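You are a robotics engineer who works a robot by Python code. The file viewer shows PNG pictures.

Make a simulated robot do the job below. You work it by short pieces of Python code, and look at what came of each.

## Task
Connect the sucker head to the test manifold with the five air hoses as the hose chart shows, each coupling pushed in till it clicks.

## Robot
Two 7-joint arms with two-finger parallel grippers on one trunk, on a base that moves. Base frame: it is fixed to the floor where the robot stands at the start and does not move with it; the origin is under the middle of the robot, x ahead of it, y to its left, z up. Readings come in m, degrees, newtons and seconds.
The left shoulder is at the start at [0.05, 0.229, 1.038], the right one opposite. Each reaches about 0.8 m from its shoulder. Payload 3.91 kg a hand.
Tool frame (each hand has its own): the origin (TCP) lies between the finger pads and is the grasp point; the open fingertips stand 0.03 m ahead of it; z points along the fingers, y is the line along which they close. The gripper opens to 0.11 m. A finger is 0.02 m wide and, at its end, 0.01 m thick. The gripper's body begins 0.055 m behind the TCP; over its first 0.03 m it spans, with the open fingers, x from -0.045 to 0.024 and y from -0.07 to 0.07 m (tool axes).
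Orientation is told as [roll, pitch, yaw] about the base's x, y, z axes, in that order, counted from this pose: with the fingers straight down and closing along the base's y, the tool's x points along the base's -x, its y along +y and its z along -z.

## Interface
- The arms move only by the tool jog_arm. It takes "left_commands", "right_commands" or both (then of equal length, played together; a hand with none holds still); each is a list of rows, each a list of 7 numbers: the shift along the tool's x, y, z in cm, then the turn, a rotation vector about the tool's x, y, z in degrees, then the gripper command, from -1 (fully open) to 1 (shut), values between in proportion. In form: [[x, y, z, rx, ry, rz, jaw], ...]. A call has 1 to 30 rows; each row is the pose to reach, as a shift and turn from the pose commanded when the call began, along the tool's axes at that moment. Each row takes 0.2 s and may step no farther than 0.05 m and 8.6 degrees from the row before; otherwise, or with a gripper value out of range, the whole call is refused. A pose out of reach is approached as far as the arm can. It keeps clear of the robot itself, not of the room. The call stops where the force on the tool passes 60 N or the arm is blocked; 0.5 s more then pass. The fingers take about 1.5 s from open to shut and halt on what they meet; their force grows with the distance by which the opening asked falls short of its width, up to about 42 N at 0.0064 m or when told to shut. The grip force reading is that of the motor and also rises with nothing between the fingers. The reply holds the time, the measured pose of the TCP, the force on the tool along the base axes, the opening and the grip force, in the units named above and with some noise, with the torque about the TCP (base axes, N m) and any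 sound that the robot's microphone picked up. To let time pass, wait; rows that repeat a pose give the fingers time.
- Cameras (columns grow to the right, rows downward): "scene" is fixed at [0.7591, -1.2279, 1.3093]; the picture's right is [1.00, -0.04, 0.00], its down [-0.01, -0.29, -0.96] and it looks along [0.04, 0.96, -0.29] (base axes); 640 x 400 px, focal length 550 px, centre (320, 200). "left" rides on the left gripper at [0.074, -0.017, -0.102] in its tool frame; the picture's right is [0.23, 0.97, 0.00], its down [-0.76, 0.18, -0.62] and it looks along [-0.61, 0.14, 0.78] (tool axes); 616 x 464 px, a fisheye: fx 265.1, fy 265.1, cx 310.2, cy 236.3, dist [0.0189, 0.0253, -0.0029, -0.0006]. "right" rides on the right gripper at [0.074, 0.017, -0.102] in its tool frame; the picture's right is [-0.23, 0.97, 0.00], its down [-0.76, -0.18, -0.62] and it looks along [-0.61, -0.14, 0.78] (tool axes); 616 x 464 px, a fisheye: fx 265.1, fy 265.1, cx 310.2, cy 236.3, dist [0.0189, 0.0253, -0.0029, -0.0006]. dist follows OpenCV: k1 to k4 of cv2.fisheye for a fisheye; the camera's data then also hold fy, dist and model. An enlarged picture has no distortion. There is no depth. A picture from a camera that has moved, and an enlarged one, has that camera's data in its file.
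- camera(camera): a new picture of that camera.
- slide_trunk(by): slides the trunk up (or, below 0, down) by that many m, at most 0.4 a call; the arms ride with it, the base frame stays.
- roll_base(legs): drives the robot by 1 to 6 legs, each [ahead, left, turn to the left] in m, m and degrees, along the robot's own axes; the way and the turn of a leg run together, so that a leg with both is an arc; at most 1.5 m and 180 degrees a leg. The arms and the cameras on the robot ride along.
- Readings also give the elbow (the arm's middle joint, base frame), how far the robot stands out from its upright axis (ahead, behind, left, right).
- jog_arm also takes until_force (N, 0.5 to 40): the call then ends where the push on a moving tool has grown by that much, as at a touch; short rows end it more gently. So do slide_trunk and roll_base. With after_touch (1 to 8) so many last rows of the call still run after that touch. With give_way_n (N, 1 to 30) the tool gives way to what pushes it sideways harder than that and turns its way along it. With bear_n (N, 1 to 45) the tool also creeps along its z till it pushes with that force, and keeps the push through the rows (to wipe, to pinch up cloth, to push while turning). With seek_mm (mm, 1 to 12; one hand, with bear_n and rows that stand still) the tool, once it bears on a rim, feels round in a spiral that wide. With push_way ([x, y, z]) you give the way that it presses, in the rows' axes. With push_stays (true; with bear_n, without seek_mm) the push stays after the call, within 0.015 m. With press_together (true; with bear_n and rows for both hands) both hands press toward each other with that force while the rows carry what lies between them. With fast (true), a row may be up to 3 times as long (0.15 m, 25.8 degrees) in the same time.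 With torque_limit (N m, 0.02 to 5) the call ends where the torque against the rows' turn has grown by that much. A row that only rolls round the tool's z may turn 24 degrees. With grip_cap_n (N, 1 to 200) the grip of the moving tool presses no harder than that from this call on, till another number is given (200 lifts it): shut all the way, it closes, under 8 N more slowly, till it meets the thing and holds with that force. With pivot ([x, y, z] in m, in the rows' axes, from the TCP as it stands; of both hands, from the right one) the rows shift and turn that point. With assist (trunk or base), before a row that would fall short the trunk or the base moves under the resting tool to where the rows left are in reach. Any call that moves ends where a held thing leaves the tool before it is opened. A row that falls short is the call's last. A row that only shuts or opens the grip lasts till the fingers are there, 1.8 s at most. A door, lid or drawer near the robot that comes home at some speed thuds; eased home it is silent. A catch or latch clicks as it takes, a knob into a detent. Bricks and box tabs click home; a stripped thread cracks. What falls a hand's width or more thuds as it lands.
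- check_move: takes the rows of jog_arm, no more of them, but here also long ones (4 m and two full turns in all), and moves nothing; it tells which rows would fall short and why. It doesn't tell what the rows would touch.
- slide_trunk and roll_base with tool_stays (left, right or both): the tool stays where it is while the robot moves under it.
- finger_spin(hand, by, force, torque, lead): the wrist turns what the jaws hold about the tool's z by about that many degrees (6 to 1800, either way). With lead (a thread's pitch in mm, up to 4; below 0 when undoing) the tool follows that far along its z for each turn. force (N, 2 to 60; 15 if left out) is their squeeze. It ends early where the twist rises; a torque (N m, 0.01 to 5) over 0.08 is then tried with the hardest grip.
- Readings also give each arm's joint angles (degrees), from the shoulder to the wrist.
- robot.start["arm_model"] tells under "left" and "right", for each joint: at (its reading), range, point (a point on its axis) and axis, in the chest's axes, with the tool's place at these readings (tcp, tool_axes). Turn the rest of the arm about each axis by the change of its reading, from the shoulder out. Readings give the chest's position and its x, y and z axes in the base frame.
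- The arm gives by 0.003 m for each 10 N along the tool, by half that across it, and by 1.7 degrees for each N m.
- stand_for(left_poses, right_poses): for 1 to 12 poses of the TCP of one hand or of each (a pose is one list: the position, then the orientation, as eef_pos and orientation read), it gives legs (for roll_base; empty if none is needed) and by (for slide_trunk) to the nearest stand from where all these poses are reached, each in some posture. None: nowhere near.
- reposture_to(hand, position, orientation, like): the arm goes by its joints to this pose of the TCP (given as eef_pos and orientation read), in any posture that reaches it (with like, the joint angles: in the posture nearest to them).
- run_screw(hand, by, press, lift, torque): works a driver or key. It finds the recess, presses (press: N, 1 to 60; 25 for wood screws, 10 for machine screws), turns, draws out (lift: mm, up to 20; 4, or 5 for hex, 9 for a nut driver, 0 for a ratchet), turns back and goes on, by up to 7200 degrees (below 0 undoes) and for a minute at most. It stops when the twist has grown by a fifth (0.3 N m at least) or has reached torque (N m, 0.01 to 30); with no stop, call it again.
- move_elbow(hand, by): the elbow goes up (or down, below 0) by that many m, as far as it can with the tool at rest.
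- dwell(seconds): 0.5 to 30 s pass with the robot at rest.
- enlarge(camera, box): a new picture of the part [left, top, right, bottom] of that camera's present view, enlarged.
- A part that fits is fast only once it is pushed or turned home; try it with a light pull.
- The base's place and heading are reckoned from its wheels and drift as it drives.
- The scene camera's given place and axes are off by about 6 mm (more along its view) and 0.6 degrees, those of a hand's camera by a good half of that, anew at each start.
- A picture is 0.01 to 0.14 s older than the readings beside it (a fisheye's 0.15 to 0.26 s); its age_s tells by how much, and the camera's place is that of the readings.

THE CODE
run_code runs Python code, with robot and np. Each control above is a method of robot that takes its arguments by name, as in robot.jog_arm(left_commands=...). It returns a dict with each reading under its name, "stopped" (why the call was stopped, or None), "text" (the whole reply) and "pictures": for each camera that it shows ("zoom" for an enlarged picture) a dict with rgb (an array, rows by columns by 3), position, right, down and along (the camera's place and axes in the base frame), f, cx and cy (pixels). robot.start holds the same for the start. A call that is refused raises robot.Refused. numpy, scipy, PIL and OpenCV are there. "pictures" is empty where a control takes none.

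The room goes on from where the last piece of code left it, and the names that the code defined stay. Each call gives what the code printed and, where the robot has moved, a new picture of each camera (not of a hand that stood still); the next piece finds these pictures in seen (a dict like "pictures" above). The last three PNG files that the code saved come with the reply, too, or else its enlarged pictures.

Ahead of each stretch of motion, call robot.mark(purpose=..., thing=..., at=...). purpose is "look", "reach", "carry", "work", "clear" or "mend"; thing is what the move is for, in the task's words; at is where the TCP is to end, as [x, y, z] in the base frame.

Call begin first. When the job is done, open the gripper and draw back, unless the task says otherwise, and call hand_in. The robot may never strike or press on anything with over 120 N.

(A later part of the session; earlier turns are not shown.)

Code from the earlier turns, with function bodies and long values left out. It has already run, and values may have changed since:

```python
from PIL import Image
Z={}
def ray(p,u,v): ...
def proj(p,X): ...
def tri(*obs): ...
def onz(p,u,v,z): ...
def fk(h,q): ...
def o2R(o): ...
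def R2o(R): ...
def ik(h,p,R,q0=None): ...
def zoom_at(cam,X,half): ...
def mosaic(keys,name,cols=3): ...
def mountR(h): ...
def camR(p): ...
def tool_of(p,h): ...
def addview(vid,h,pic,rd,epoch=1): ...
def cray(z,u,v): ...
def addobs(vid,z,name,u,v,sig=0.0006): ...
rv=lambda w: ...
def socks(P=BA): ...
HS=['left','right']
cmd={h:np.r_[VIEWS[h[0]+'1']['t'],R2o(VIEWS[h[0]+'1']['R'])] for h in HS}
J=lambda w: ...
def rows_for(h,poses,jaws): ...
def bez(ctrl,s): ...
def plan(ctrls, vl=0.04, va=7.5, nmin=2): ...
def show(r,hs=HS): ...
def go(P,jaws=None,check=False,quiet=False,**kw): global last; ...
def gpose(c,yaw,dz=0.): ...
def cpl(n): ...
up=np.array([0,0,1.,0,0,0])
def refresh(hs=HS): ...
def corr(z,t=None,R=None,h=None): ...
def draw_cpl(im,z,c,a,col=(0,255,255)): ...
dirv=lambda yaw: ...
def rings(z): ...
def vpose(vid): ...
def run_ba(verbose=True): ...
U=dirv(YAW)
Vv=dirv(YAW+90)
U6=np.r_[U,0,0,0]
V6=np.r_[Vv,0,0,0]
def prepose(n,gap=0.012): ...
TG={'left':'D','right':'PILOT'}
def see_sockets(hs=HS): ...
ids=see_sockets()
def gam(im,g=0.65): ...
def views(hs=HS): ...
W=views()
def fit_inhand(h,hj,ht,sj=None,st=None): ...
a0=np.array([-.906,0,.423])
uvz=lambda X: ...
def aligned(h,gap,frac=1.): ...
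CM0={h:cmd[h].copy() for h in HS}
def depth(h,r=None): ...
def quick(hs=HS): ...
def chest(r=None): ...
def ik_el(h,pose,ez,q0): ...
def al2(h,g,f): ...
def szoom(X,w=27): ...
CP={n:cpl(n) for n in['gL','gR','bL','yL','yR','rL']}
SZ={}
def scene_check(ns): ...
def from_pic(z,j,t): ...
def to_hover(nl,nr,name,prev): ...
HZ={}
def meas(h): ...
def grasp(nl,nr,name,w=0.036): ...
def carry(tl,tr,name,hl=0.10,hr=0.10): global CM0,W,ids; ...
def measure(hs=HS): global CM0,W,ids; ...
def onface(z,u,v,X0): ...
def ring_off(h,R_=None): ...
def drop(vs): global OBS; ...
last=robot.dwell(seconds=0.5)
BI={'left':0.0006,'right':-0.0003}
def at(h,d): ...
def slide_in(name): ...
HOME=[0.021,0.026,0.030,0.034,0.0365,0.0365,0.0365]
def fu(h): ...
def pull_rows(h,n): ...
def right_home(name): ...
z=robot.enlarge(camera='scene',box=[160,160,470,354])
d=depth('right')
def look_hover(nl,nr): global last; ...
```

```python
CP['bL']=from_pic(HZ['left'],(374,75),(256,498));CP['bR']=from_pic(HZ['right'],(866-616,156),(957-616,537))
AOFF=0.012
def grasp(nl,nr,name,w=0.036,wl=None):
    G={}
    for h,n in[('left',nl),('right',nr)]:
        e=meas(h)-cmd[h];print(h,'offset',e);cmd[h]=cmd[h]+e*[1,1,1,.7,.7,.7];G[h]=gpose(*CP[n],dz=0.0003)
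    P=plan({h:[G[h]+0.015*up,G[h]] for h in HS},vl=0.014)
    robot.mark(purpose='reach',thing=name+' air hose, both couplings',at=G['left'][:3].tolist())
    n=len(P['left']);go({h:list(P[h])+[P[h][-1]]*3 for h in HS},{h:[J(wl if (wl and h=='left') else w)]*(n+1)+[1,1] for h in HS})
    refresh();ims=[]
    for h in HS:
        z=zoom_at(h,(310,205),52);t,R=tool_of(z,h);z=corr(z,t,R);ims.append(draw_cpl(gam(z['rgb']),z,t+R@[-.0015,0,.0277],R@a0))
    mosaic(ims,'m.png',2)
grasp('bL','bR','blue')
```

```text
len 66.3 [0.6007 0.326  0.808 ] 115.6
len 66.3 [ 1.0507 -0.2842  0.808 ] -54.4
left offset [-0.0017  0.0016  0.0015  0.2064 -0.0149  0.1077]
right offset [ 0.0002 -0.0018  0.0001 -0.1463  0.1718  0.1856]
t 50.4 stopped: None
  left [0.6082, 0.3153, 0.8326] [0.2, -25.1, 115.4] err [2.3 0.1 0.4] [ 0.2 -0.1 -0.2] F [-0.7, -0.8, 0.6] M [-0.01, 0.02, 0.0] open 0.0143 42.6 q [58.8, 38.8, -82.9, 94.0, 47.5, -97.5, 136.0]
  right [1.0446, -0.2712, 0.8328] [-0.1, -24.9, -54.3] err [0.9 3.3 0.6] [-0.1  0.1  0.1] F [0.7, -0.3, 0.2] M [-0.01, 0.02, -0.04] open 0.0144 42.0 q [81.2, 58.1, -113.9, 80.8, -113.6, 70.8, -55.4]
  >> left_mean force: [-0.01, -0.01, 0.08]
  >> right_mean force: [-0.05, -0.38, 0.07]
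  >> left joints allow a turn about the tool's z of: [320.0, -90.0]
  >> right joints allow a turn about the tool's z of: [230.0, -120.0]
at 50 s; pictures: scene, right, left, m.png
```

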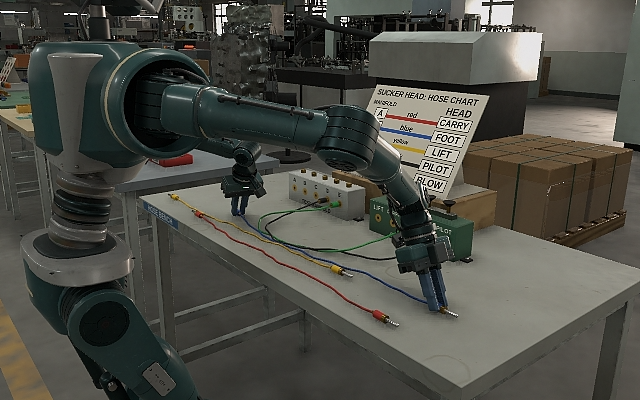

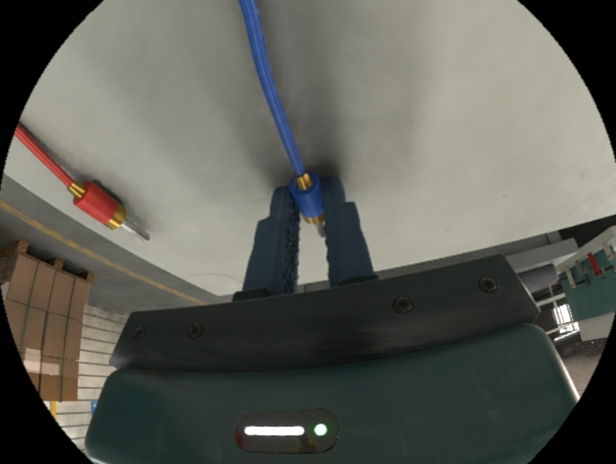

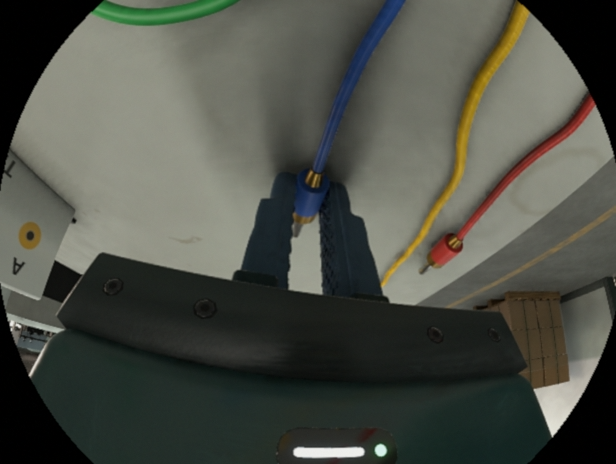

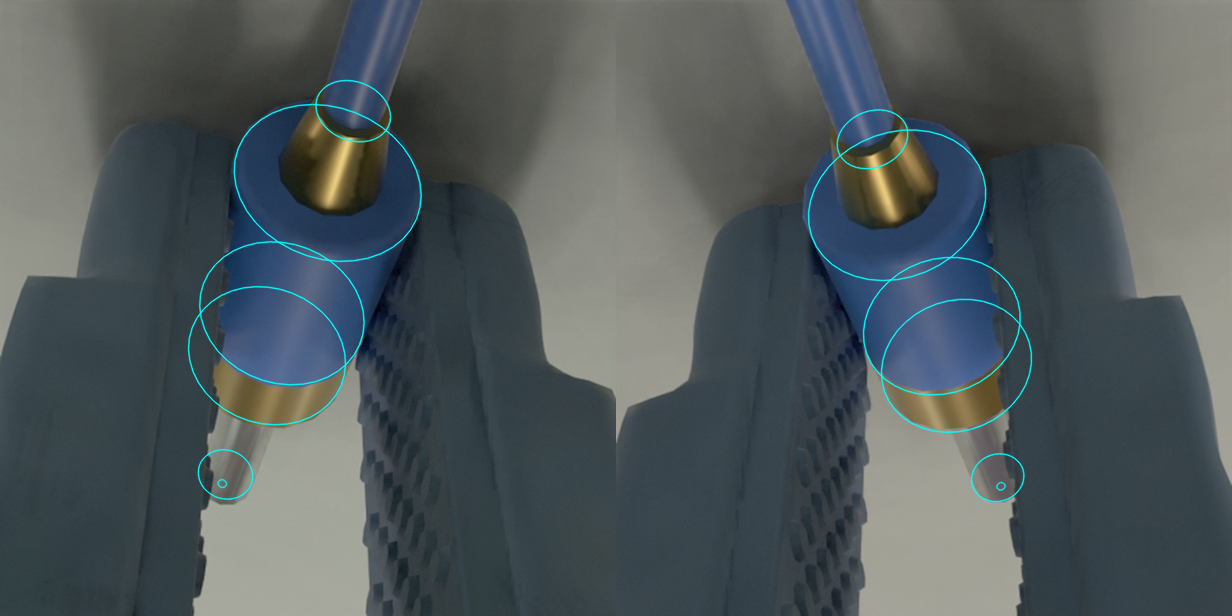

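```python
def carry(tl,tr,name,hl=0.10,hr=0.10,sl=-0.03,sr=0.01):
    global ids,W,CM0,last
    TG.update(left=tl,right=tr)
    for h in HS:cmd[h]=cmd[h]+0.5*(meas(h)-cmd[h])
    G={h:prepose(TG[h],0.013) for h in HS}
    P=plan({h:[cmd[h]+(hh+0.01)*up+s*V6,G[h]+hh*up-0.025*U6,G[h]] for h,s,hh in[('left',sl,hl),('right',sr,hr)]},vl=0.033,va=7);print(len(P['left']))
    robot.mark(purpose='carry',thing=f'{name} air hose to manifold {tl} and head {tr}',at=G['left'][:3].tolist())
    go(P,check=True);last=robot.dwell(seconds=0.5);measure()
carry('B','FOOT','blue',hl=0.08,sl=-0.005,sr=0.03)
```

```text
17
t 54.2 stopped: None
  left [0.7474, 0.3805, 0.8713] [0.1, -24.9, 36.2] err [ 1.1 -1.   1.6] [0.1 0.1 0. ] F [-0.7, 0.4, -0.1] M [0.04, -0.03, 0.01] open 0.0143 42.1 q [69.1, 36.4, -84.9, 75.5, 57.4, -60.5, 46.3]
  right [1.0361, -0.0139, 0.8705] [0.4, -25.1, 35.9] err [0.  0.2 0.8] [ 0.4 -0.1 -0.3] F [-0.6, -0.1, 0.3] M [-0.01, -0.01, 0.01] open 0.0143 42.0 q [84.1, 39.6, -110.0, 75.4, -108.4, 46.7, -132.3]
  >> left joints allow a turn about the tool's z of: [230.0, -190.0]
  >> right joints allow a turn about the tool's z of: [320.0, -40.0]
left l8 [('C', np.float64(0.2))]
right r8 [('LIFT', np.float64(0.1)), ('CARRY', np.float64(0.1))]
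left true-cmd [ 0.1 -1.5  0.7] [0.07 0.16 0.09]
right true-cmd [-0.2 -0.   0.8] [ 0.45 -0.18 -0.4 ]
at 55 s; pictures: scene, right, left, m.png, s.png
```

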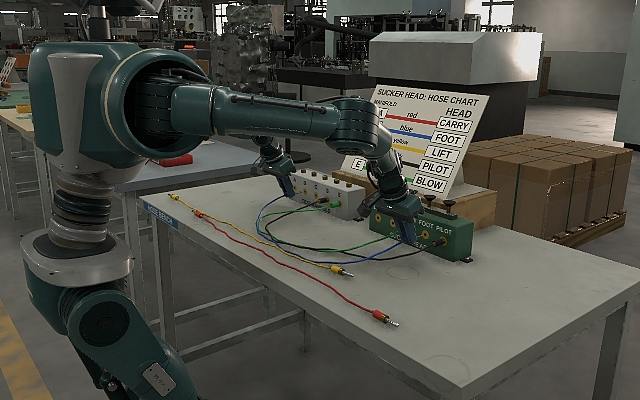

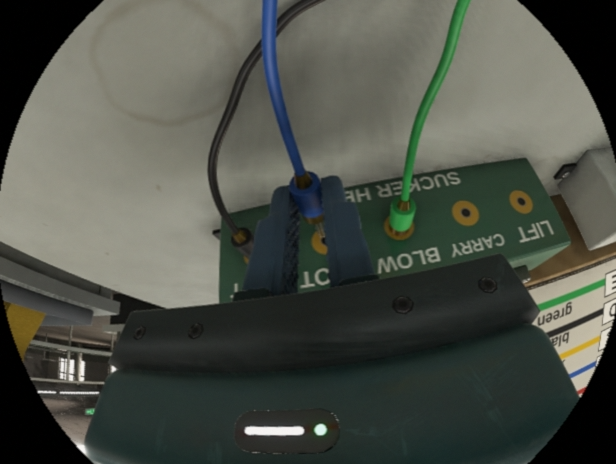

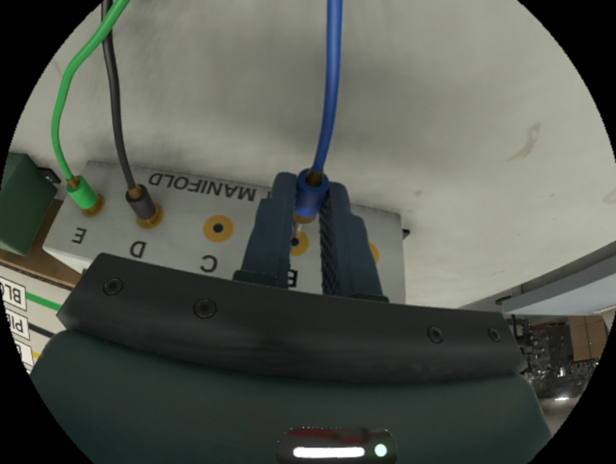

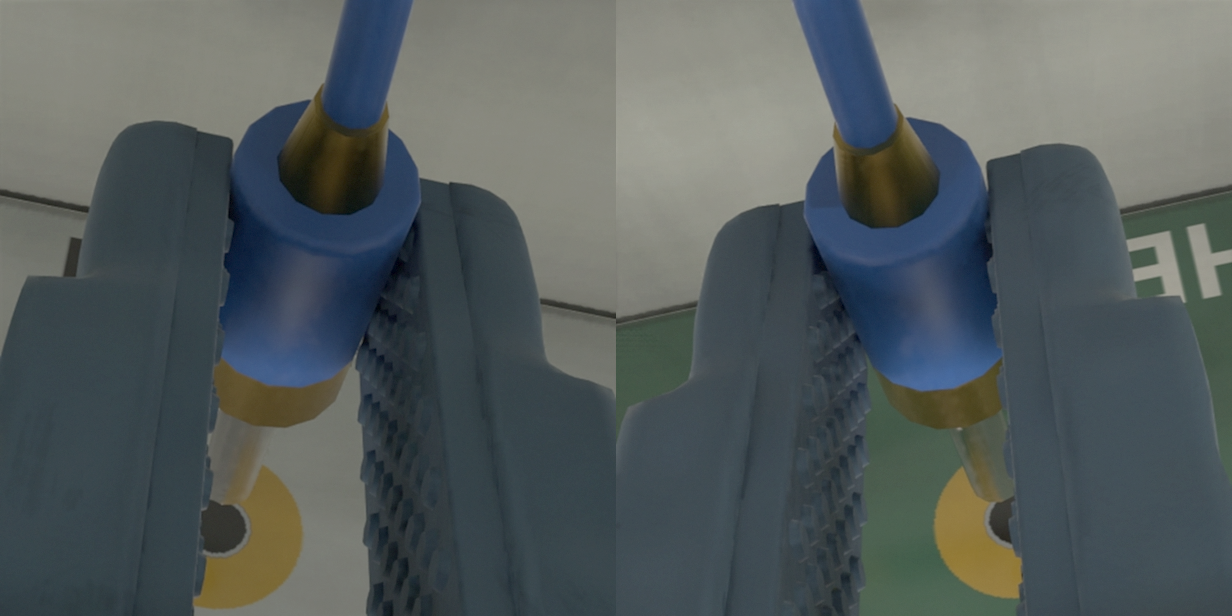

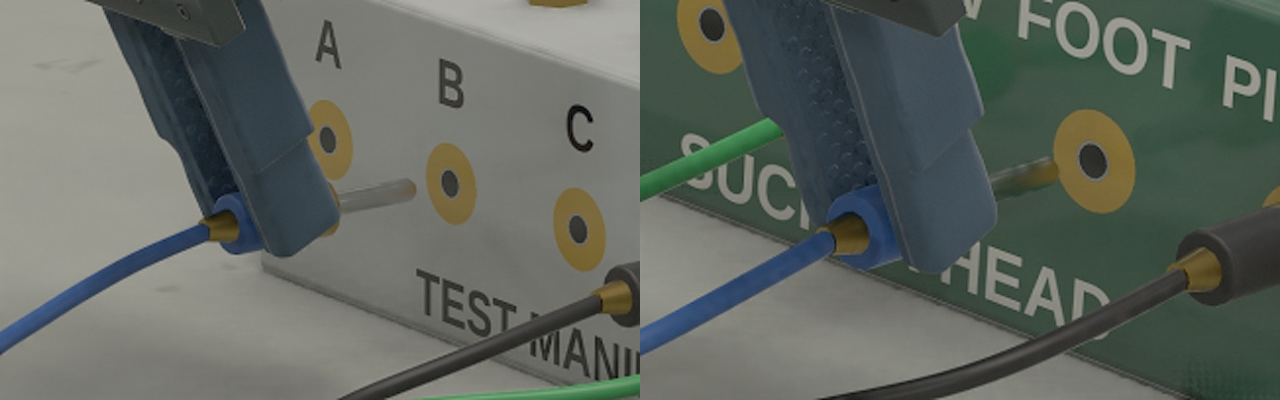

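```python
RO={h:ring_off(h) for h in HS}
a=fit_inhand('left',(352,108),(228,482),(208,230),(407,190))
b=fit_inhand('right',(869-616,130),(996-616,478),(828-640,241),(1049-640,170))
mosaic([a[0],b[0]],'m.png',2);mosaic([a[1],b[1]],'s.png',2)
```

```text
left ring off v,z,R [ 0.08  0.08 10.98] 221
right ring off v,z,R [ 0.27  0.   10.95] 186
left c [-1.8  0.1 27.7] nose up [0.9 0.4] cost 1.9 tip-socket uvz [-12.6  -0.8   1.3]
right c [-1.  -0.1 27.8] nose up [ 0.7 -0.1] cost 0.8 tip-socket uvz [-12.5  -0.2   1.2]
at 55 s; pictures: m.png, s.png
```

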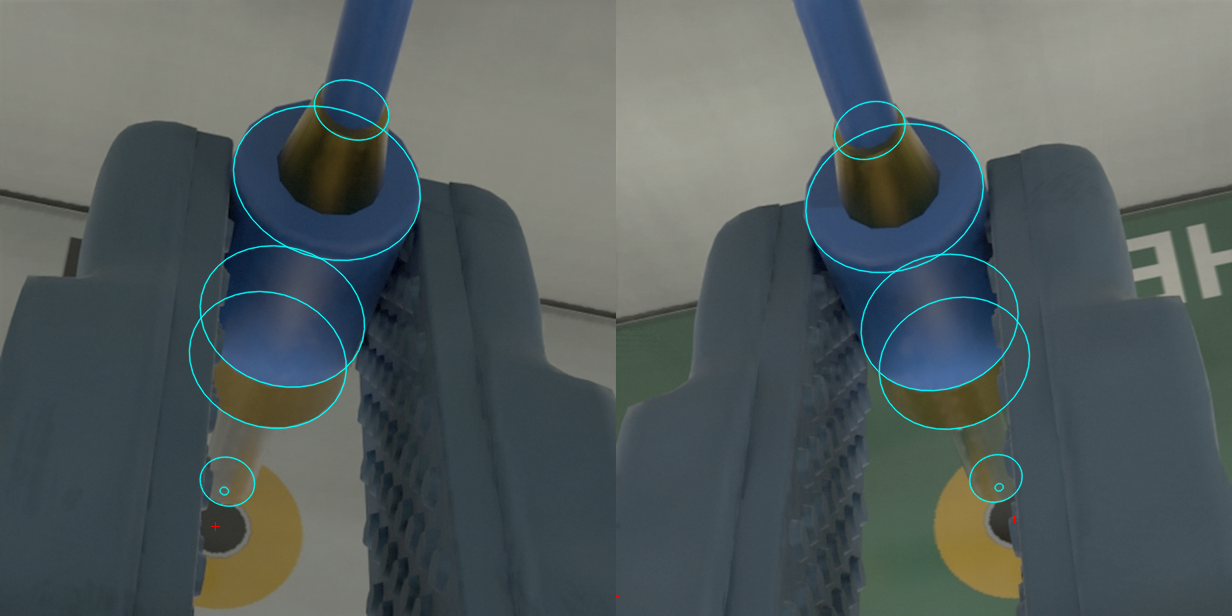

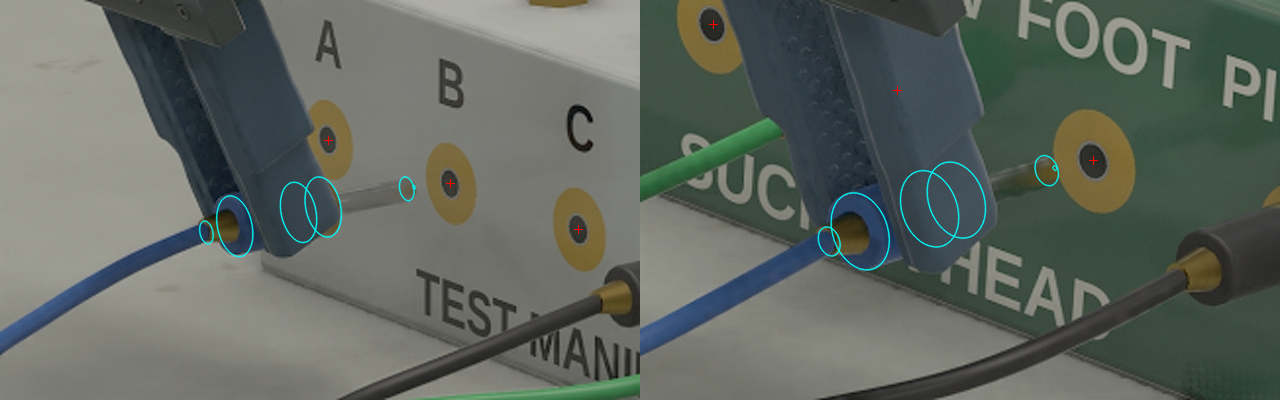

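```python
def pull_rows(h,n):
    d=(-fu(h)+6.5)/(2900 if h=='left' else 2450);return [cmd[h]-min(1,(i+1)/2)*d*U6 for i in range(n)]
def plug(name):
    ok=False
    if slide_in(name):
        r=go({'left':[at('left',d) for d in HOME]});depth('left')
        if 'heard' in r:ok=right_home(name)
    print('OK',ok);quick()
def overview():
    z=robot.enlarge(camera='scene',box=[160,160,470,354]);Z['ov']=corr(z['pictures']['zoom'],h='scene');Image.fromarray(z['pictures']['zoom']['rgb']).resize((1280,800),Image.LANCZOS).save('o.png')
plug('blue');scene_check(['yL','yR','rL','rR']);overview()
```

```text
t 56.5 stopped: None
  left [0.7684, 0.397, 0.8702] [-0.2, -24.1, 35.9] err [-0.3 -2.8  1.1] [-0.1  0.2 -0.2] F [-1.8, -2.0, 0.1] M [-0.05, 0.08, -0.02] open 0.0143 42.2 q [71.1, 31.7, -86.0, 65.3, 62.3, -58.5, 40.0]
  right [1.0577, 0.0023, 0.8706] [-0.3, -24.0, 36.7] err [-1.8 -0.5  1.2] [0.2 0.1 0.1] F [-3.5, -1.6, -1.6] M [-0.02, 0.1, 0.04] open 0.0143 41.9 q [82.8, 34.4, -108.2, 64.8, -102.3, 47.7, -140.8]
  >> left joints allow a turn about the tool's z of: [210.0, -140.0]
  >> right joints allow a turn about the tool's z of: [320.0, -30.0]
left tip uvz [14.9 -0.7  0.3] F uvz [-2.6 -0.6  0.1]
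right tip uvz [14.3  0.5  0.1] F uvz [-3.8  0.8 -1.6]
t 58.0 stopped: None
  left [0.7815, 0.4071, 0.8713] [-0.1, -23.8, 35.9] err [-3.8 -4.8  2.2] [-0.   0.5 -0.2] F [-13.3, -9.7, 4.4] M [-0.08, 0.05, 0.01] open 0.0143 42.4 q [71.4, 28.2, -85.0, 58.3, 64.2, -58.1, 35.6]
  >> left_mean force: [-12.64, -9.91, 3.47]
  >> right_mean force: [-0.77, 1.03, -3.06]
  >> left joints allow a turn about the tool's z of: [210.0, -190.0]
  >> heard: snap
left tip uvz [31.3 -0.2  1.1] F uvz [-16.1  -0.5   3.5]
t 59.5 stopped: None
  right [1.0718, 0.0127, 0.8701] [-0.3, -23.5, 36.6] err [-4.2 -2.2  0.7] [0.2 0.6 0. ] F [-15.1, -9.0, 0.9] M [-0.07, 0.17, 0.01] open 0.0143 42.2 q [81.7, 30.9, -106.6, 57.4, -98.7, 48.3, -146.3]
  left [0.7811, 0.4071, 0.8709] [-0.2, -24.5, 35.8] err [ 2.1 -0.2  1.8] [-0.1 -0.2 -0.3] F [6.4, 1.3, -3.6] M [-0.05, 0.03, -0.08] open 0.0143 41.3 q [71.1, 28.8, -85.0, 59.4, 63.4, -57.5, 36.2]
  >> left_mean force: [5.49, 1.2, -3.89]
  >> right_mean force: [-14.4, -8.74, 2.15]
  >> left joints allow a turn about the tool's z of: [210.0, -140.0]
  >> right joints allow a turn about the tool's z of: [320.0, -20.0]
  >> heard: snap
left tip uvz [31.3 -0.1  1.4] F uvz [ 5.1 -2.3 -3.9]
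right tip uvz [31.6  0.5 -0.9] F uvz [-16.8   1.5   2.2]
t 60.4 stopped: None
  right [1.0703, 0.0113, 0.8703] [-0.3, -24.6, 36.5] err [2.  2.  0.9] [ 0.2 -0.5 -0.1] F [5.8, 6.2, -4.1] M [0.06, -0.02, 0.06] open 0.0143 41.7 q [81.9, 32.0, -107.1, 59.6, -100.5, 47.1, -144.2]
  left [0.7813, 0.4071, 0.8711] [-0.2, -24.3, 35.9] err [ 0.7 -1.4  2. ] [-0.1 -0.  -0.2] F [-3.4, -4.5, 0.6] M [-0.04, -0.03, -0.03] open 0.0143 42.0 q [71.2, 28.9, -84.9, 59.7, 63.5, -57.9, 36.3]
  >> left_mean force: [-2.55, -4.77, 1.42]
  >> right_mean force: [6.08, 5.33, -3.44]
  >> left joints allow a turn about the tool's z of: [210.0, -140.0]
  >> right joints allow a turn about the tool's z of: [320.0, -30.0]
left tip uvz [31.4 -0.1  1.4] F uvz [-4.9 -2.3  1.4]
right tip uvz [30.   0.1  0.4] F uvz [ 8.1  0.7 -3.4]
OK True
at 60 s; pictures: scene, right, left, m.png, s.png, o.png
```

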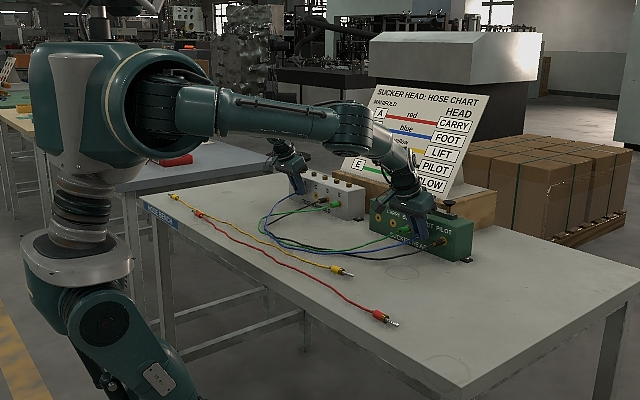

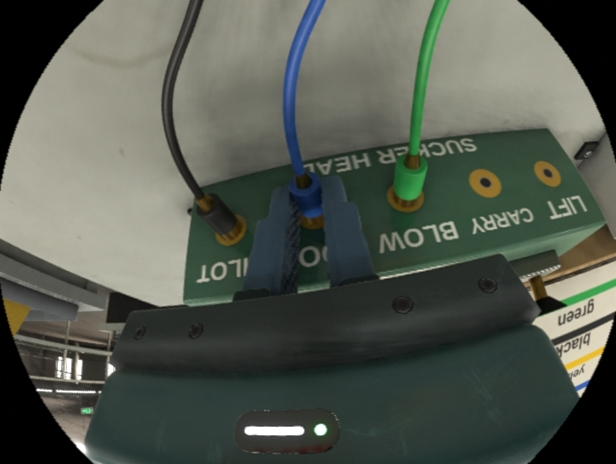

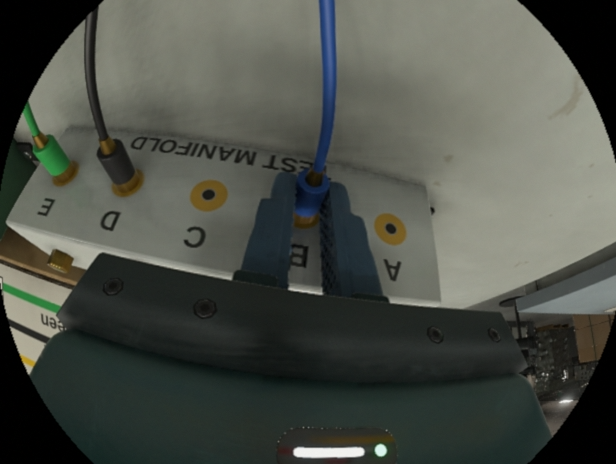

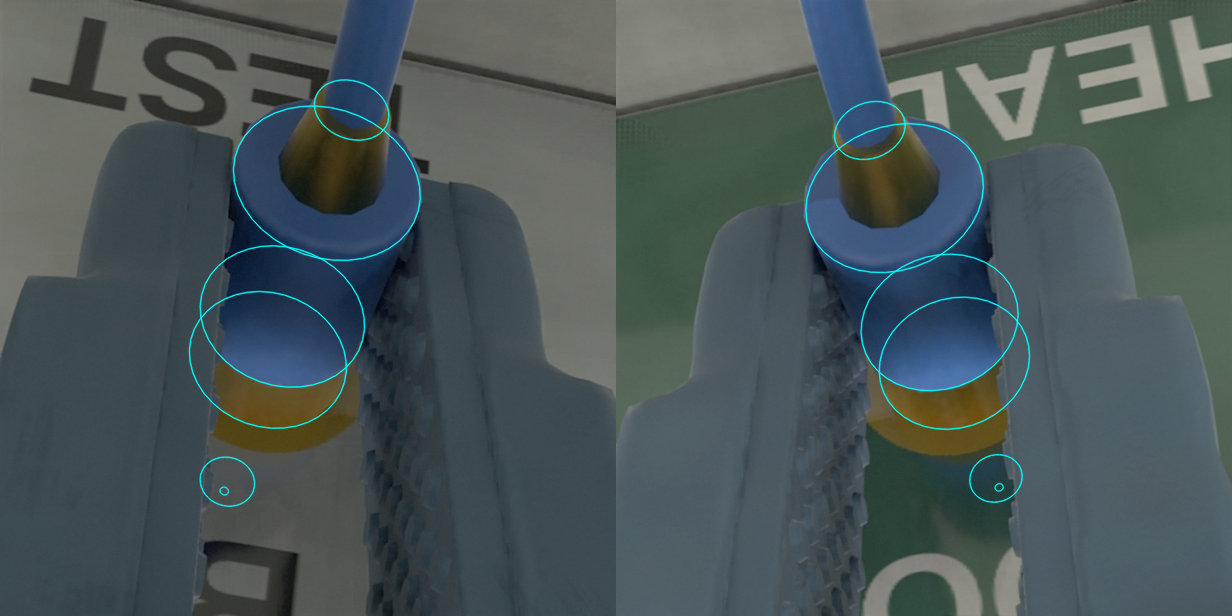

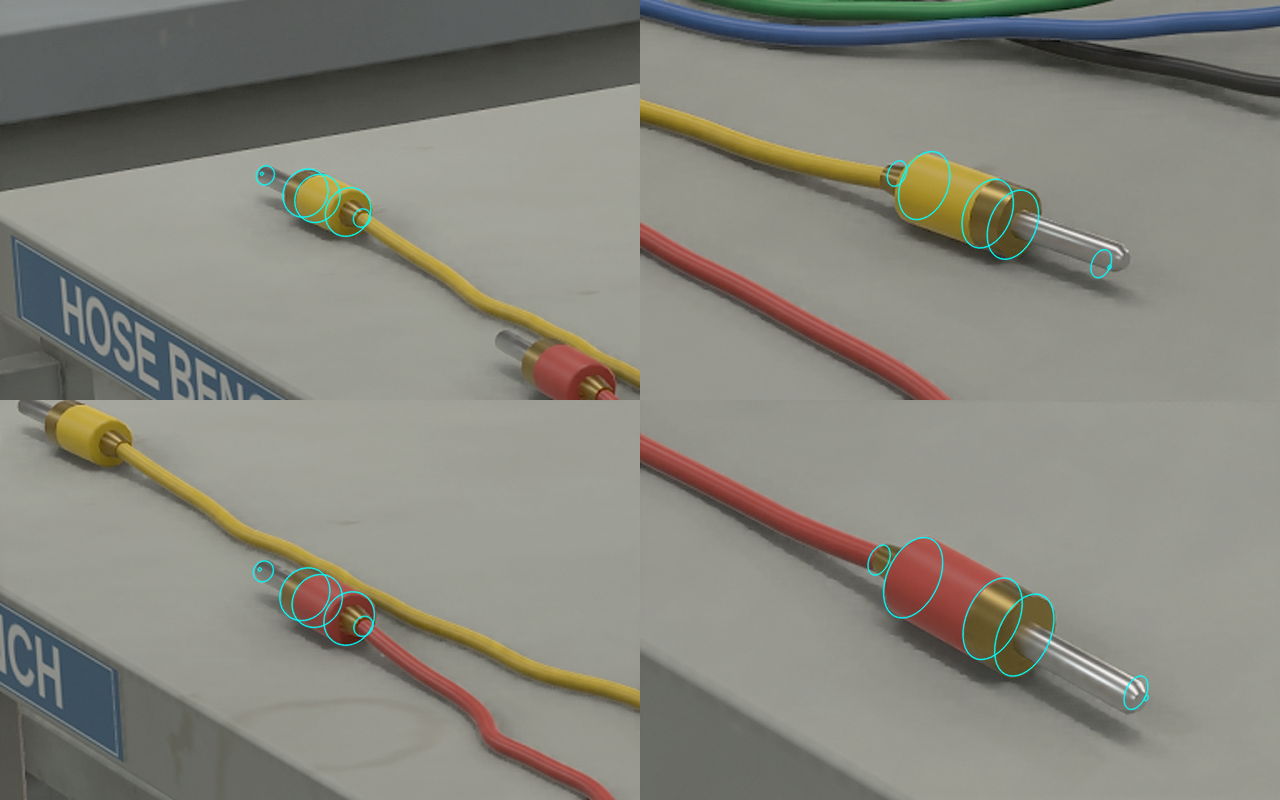

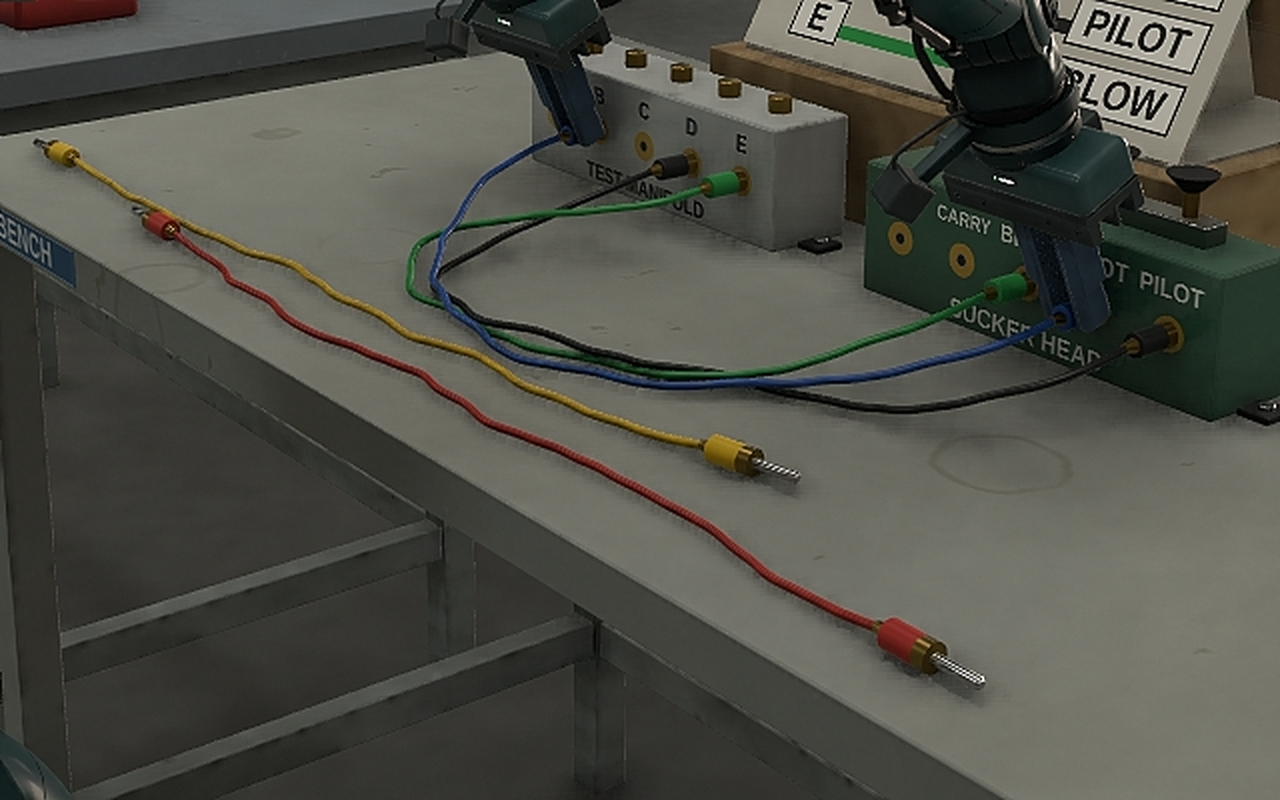

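```python
CP['yR']=from_pic(SZ['yR'],(243,177),(481,256))
for h in HS:
    t,R=vpose(ids[h]);cmd[h]=cmd[h]+np.r_[t,R2o(R)]-CM0[h]
to_hover('yL','yR','yellow','blue')
def seated(ns,name='s.png'):
    ims=[]
    for n in ns:
        X=socks()[n];z=szoom(X-0.015*U,20);ims.append(draw_cpl(gam(z['rgb']),z,X-0.015*U,U))
    mosaic(ims,name,2)
seated(['FOOT','PILOT','B','E'])
```

```text
len 66.4 [ 0.867  -0.1012  0.808 ] -41.5
15
[0.0355, 0.0356]
t 65.5 stopped: None
  left [0.3908, 0.4819, 0.8623] [-0.3, -25.0, 129.7] err [-0.1  2.8  0.4] [-0.3  0.   0. ] F [-0.5, -0.1, -0.1] M [-0.01, 0.03, 0.01] open 0.0355 0.0 q [57.6, 76.7, -82.3, 98.1, 56.2, -79.9, 123.0]
  right [0.8587, -0.0962, 0.8616] [-0.2, -25.5, -41.0] err [ 0.7 -2.9 -0.3] [-0.2 -0.5  0.5] F [0.3, -0.6, -0.1] M [-0.01, -0.02, 0.02] open 0.0356 0.1 q [81.5, 37.6, -110.6, 106.1, -116.9, 90.0, -27.7]
  >> left joints allow a turn about the tool's z of: [300.0, -50.0]
  >> right joints allow a turn about the tool's z of: [220.0, -150.0]
at 66 s; pictures: scene, right, left, m.png, s.png
```

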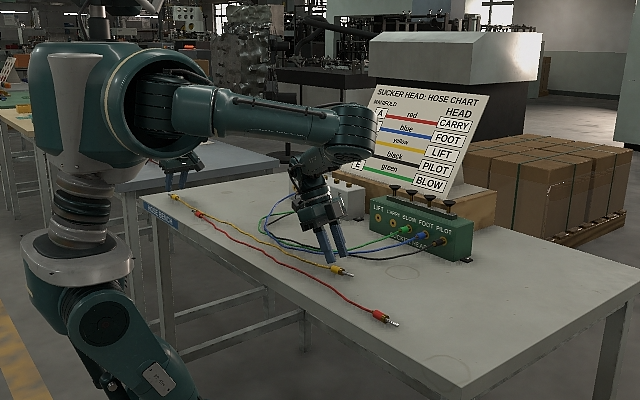

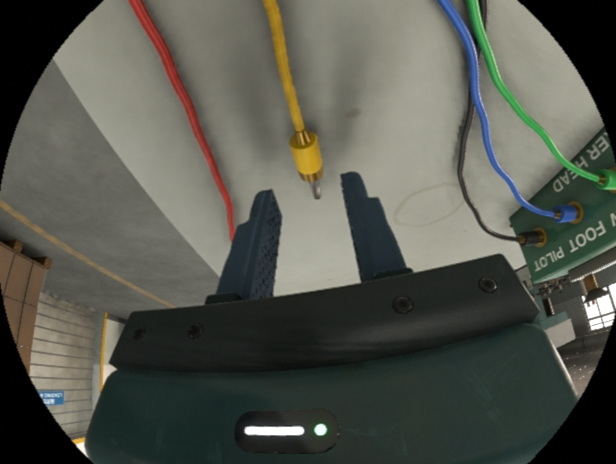

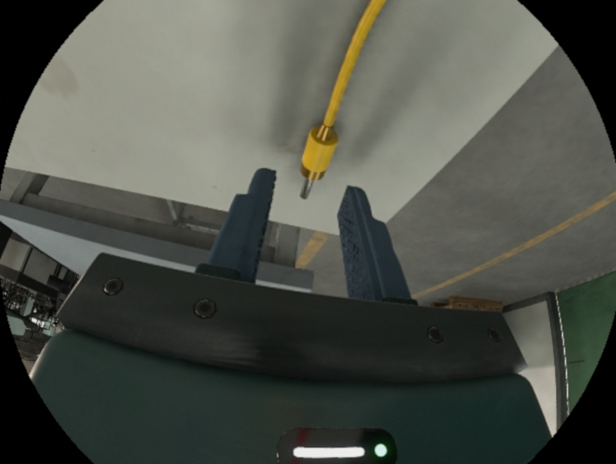

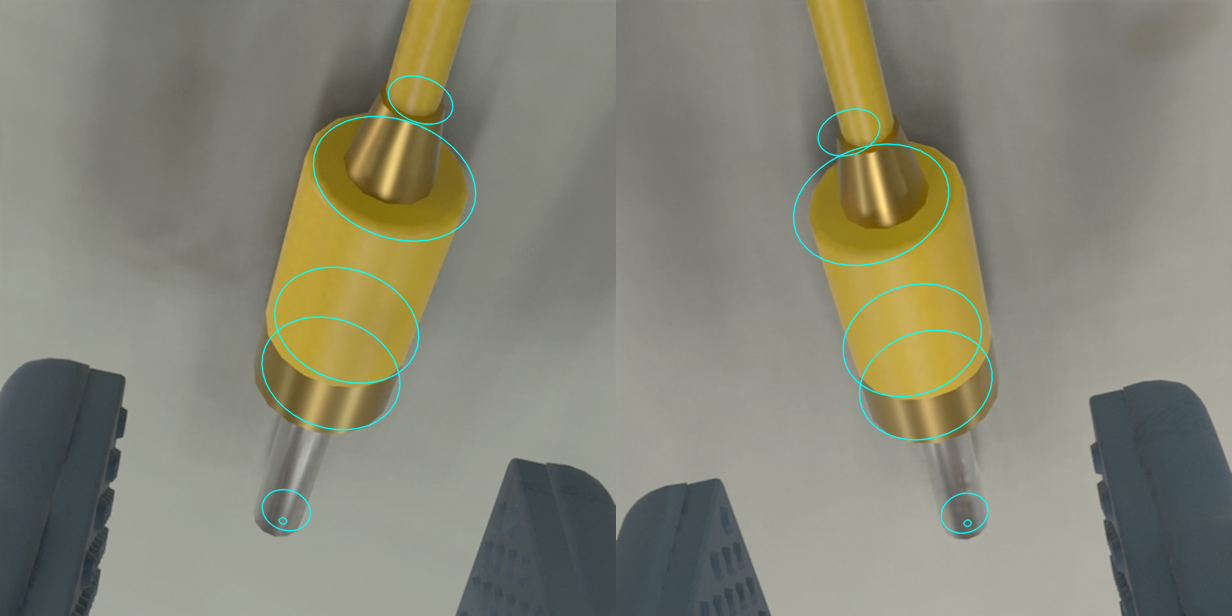

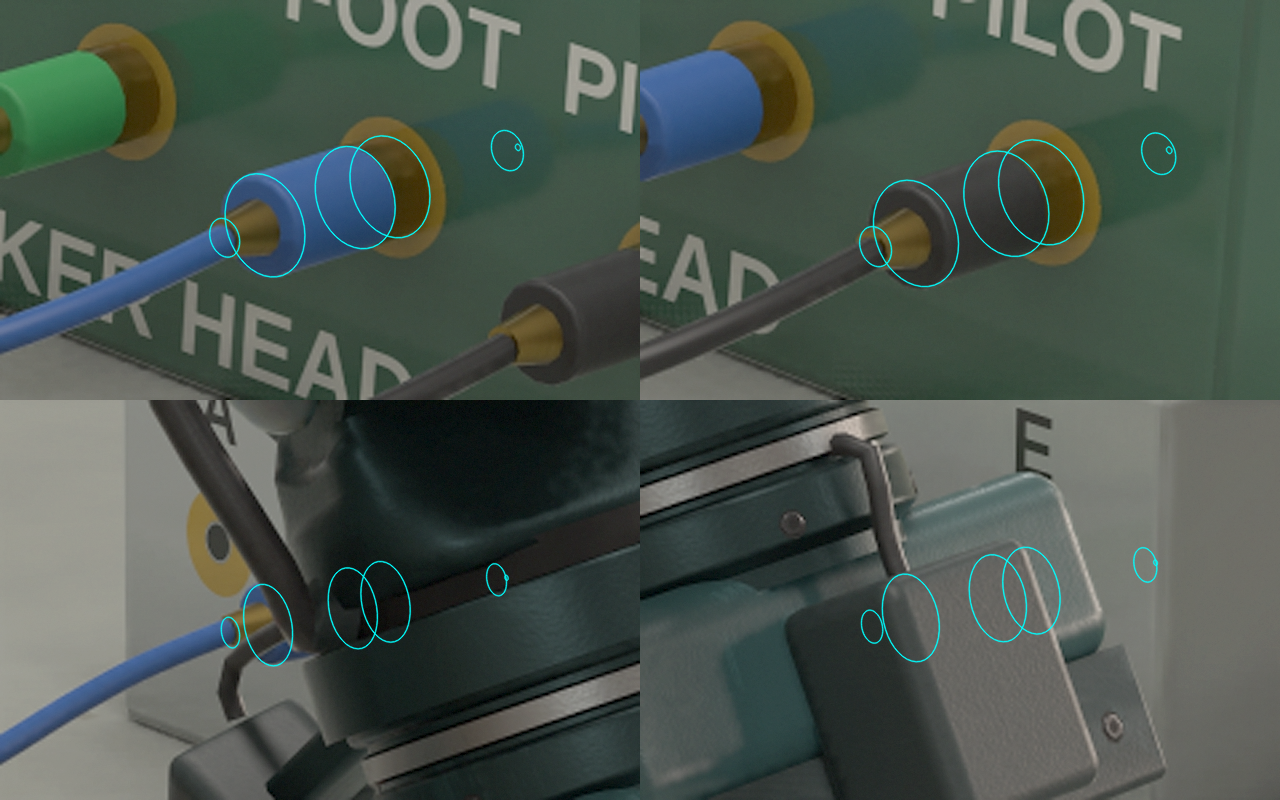

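```python
CP['yL']=from_pic(HZ['left'],(413,103),(277,516));CP['yR']=from_pic(HZ['right'],(869-616,131),(965-616,520))
grasp('yL','yR','yellow')
assert all(0.0132<last[h+'_opening']<0.0155 for h in HS)
def carry(tl,tr,name,hl=0.10,hr=0.10,sl=-0.03,sr=0.01,fw=0.):
    global ids,W,CM0,last
    TG.update(left=tl,right=tr)
    for h in HS:cmd[h]=cmd[h]+0.5*(meas(h)-cmd[h])
    G={h:prepose(TG[h],0.013) for h in HS}
    P=plan({h:[cmd[h]+(hh+0.01)*up+s*V6+fw*U6,G[h]+hh*up-0.025*U6,G[h]] for h,s,hh in[('left',sl,hl),('right',sr,hr)]},vl=0.033,va=7);print(len(P['left']))
    dd=np.linalg.norm(P['left'][:,:3]-P['right'][:,:3],axis=1);d0=np.linalg.norm(cmd['left'][:3]-cmd['right'][:3]);print(d0,dd[:4]);assert dd.max()<d0+0.0005
    robot.mark(purpose='carry',thing=f'{name} air hose to manifold {tl} and head {tr}',at=G['left'][:3].tolist())
    go(P,check=True);last=robot.dwell(seconds=0.5);measure()
carry('C','LIFT','yellow',hl=0.125,hr=0.10,sl=-0.02,sr=0.01,fw=0.06)
```

```text
len 66.2 [0.3831 0.4896 0.808 ] 129.4
len 66.3 [ 0.8685 -0.101   0.808 ] -43.3
left offset [ 0.0001  0.0044 -0.0005 -0.2064  0.0219 -0.1007]
right offset [ 0.0012 -0.0019 -0.0001 -0.2454 -0.4831  0.5829]
t 68.0 stopped: None
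  left [0.3927, 0.4784, 0.8312] [-0.2, -25.0, 129.6] err [ 2.  -1.9 -1. ] [-0.2  0.   0.2] F [-0.3, -0.7, -0.6] M [0.02, -0.06, 0.02] open 0.0148 42.1 q [58.2, 74.4, -87.5, 95.7, 54.9, -76.0, 125.5]
  right [0.8594, -0.091, 0.8314] [-0.1, -25.2, -43.4] err [-0.4  1.8 -0.8] [-0.1 -0.2 -0.1] F [0.3, 0.8, 0.5] M [0.01, -0.01, -0.02] open 0.0146 42.1 q [78.0, 35.4, -111.1, 101.7, -118.5, 87.6, -25.9]
  >> left_mean force: [-0.13, -0.12, 0.07]
  >> right_mean force: [-0.03, -0.05, 0.04]
  >> left joints allow a turn about the tool's z of: [300.0, -50.0]
  >> right joints allow a turn about the tool's z of: [230.0, -150.0]
18
0.7383468037967084 [0.7348 0.7221 0.6979 0.6675]
t 72.1 stopped: None
  left [0.778, 0.3351, 0.8701] [0.0, -25.1, 36.0] err [-0.8 -2.   0.4] [ 0.  -0.1 -0.2] F [0.1, 0.3, -0.3] M [-0.01, 0.0, 0.01] open 0.0148 42.2 q [70.6, 30.1, -87.7, 75.2, 55.3, -62.0, 53.0]
  right [0.938, 0.1185, 0.8695] [0.1, -25.4, 36.2] err [-0.5 -0.8 -0.2] [ 0.1 -0.4  0. ] F [-0.3, -0.1, -0.9] M [0.01, 0.0, 0.0] open 0.0146 42.0 q [82.2, 18.8, -107.5, 70.3, -114.8, 55.2, -115.5]
  >> left joints allow a turn about the tool's z of: [230.0, -180.0]
  >> right joints allow a turn about the tool's z of: [320.0, -60.0]
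left l9 [('A', np.float64(1.0))]
right r9 []
left true-cmd [-1.7 -2.7 -0.7] [-0.09 -0.07 -0.09]
right true-cmd [-0.4  0.5 -0.8] [ 0.18 -0.34 -0.14]
at 73 s; pictures: scene, right, left, m.png, s.png
```

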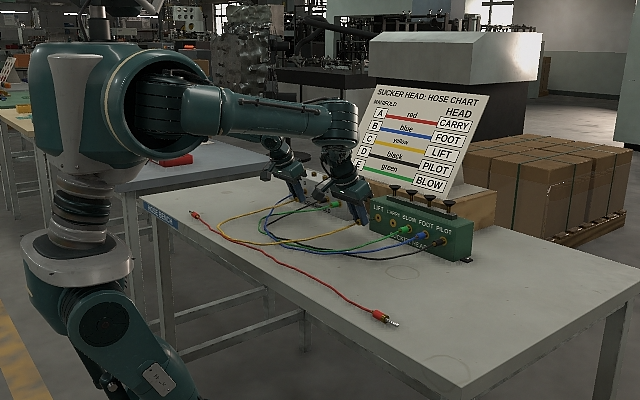

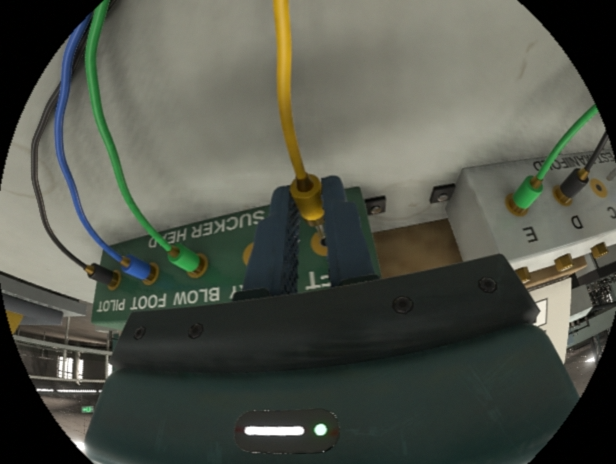

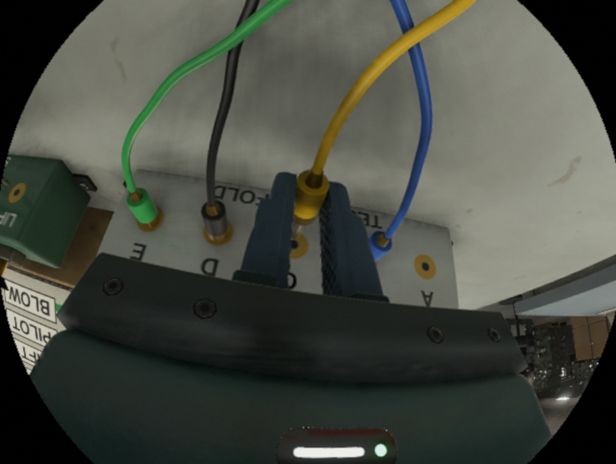

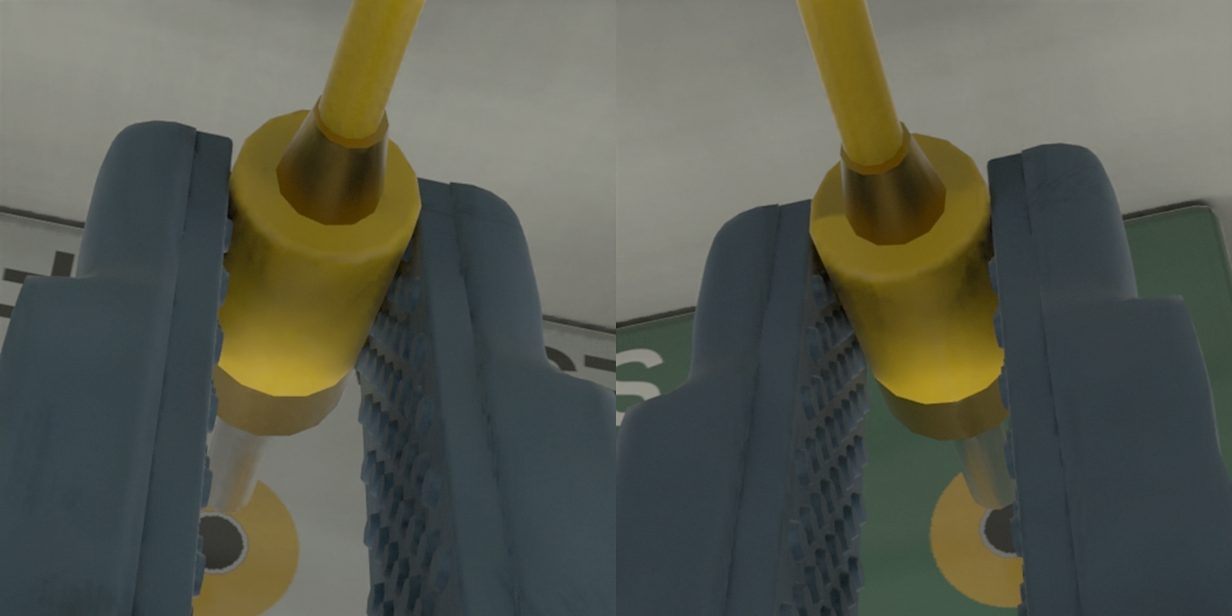

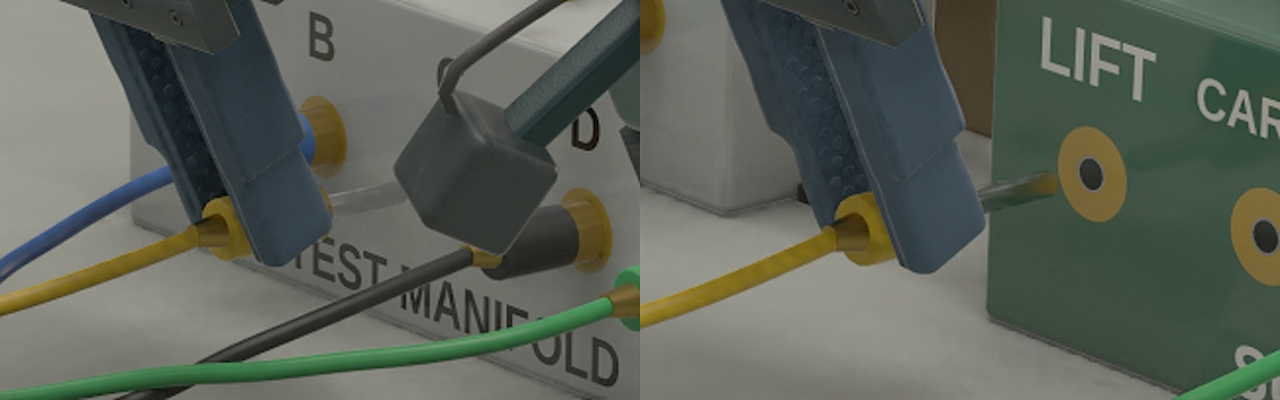

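```python
def use_ring():
    global W
    for h in HS:
        x=ring_off(h);z=W[h][0];X=socks()[TG[h]]+x[0]/1000*Vv+[0,0,x[1]/1000];uv=proj(z,X)
        if abs(x[2]-11)<0.4:addobs(ids[h],z,TG[h],uv[0],uv[1],0.001)
    run_ba(False);W=views()
use_ring()
a=fit_inhand('left',(351,121),(228,490),(200,234),None)
b=fit_inhand('right',(875-616,145),(998-616,487),(829-640,238),(1049-640,182))
mosaic([a[0],b[0]],'m.png',2);mosaic([a[1],b[1]],'s.png',2)
```

```text
left ring off v,z,R [ 0.08  0.21 10.83] 151
right ring off v,z,R [ 0.32 -0.25 10.95] 192
left true-cmd [-1.7 -2.8 -0.8] [-0.06 -0.07 -0.11]
right true-cmd [-0.2  0.3 -0.6] [ 0.17 -0.34 -0.14]
left c [-2.5  0.1 27. ] nose up [0.8 0.5] cost 3.4 tip-socket uvz [-14.4  -0.9   0.8]
right c [-1.8  0.1 26.7] nose up [ 0.4 -0.3] cost 2.5 tip-socket uvz [-12.    0.2   1. ]
at 73 s; pictures: m.png, s.png
```

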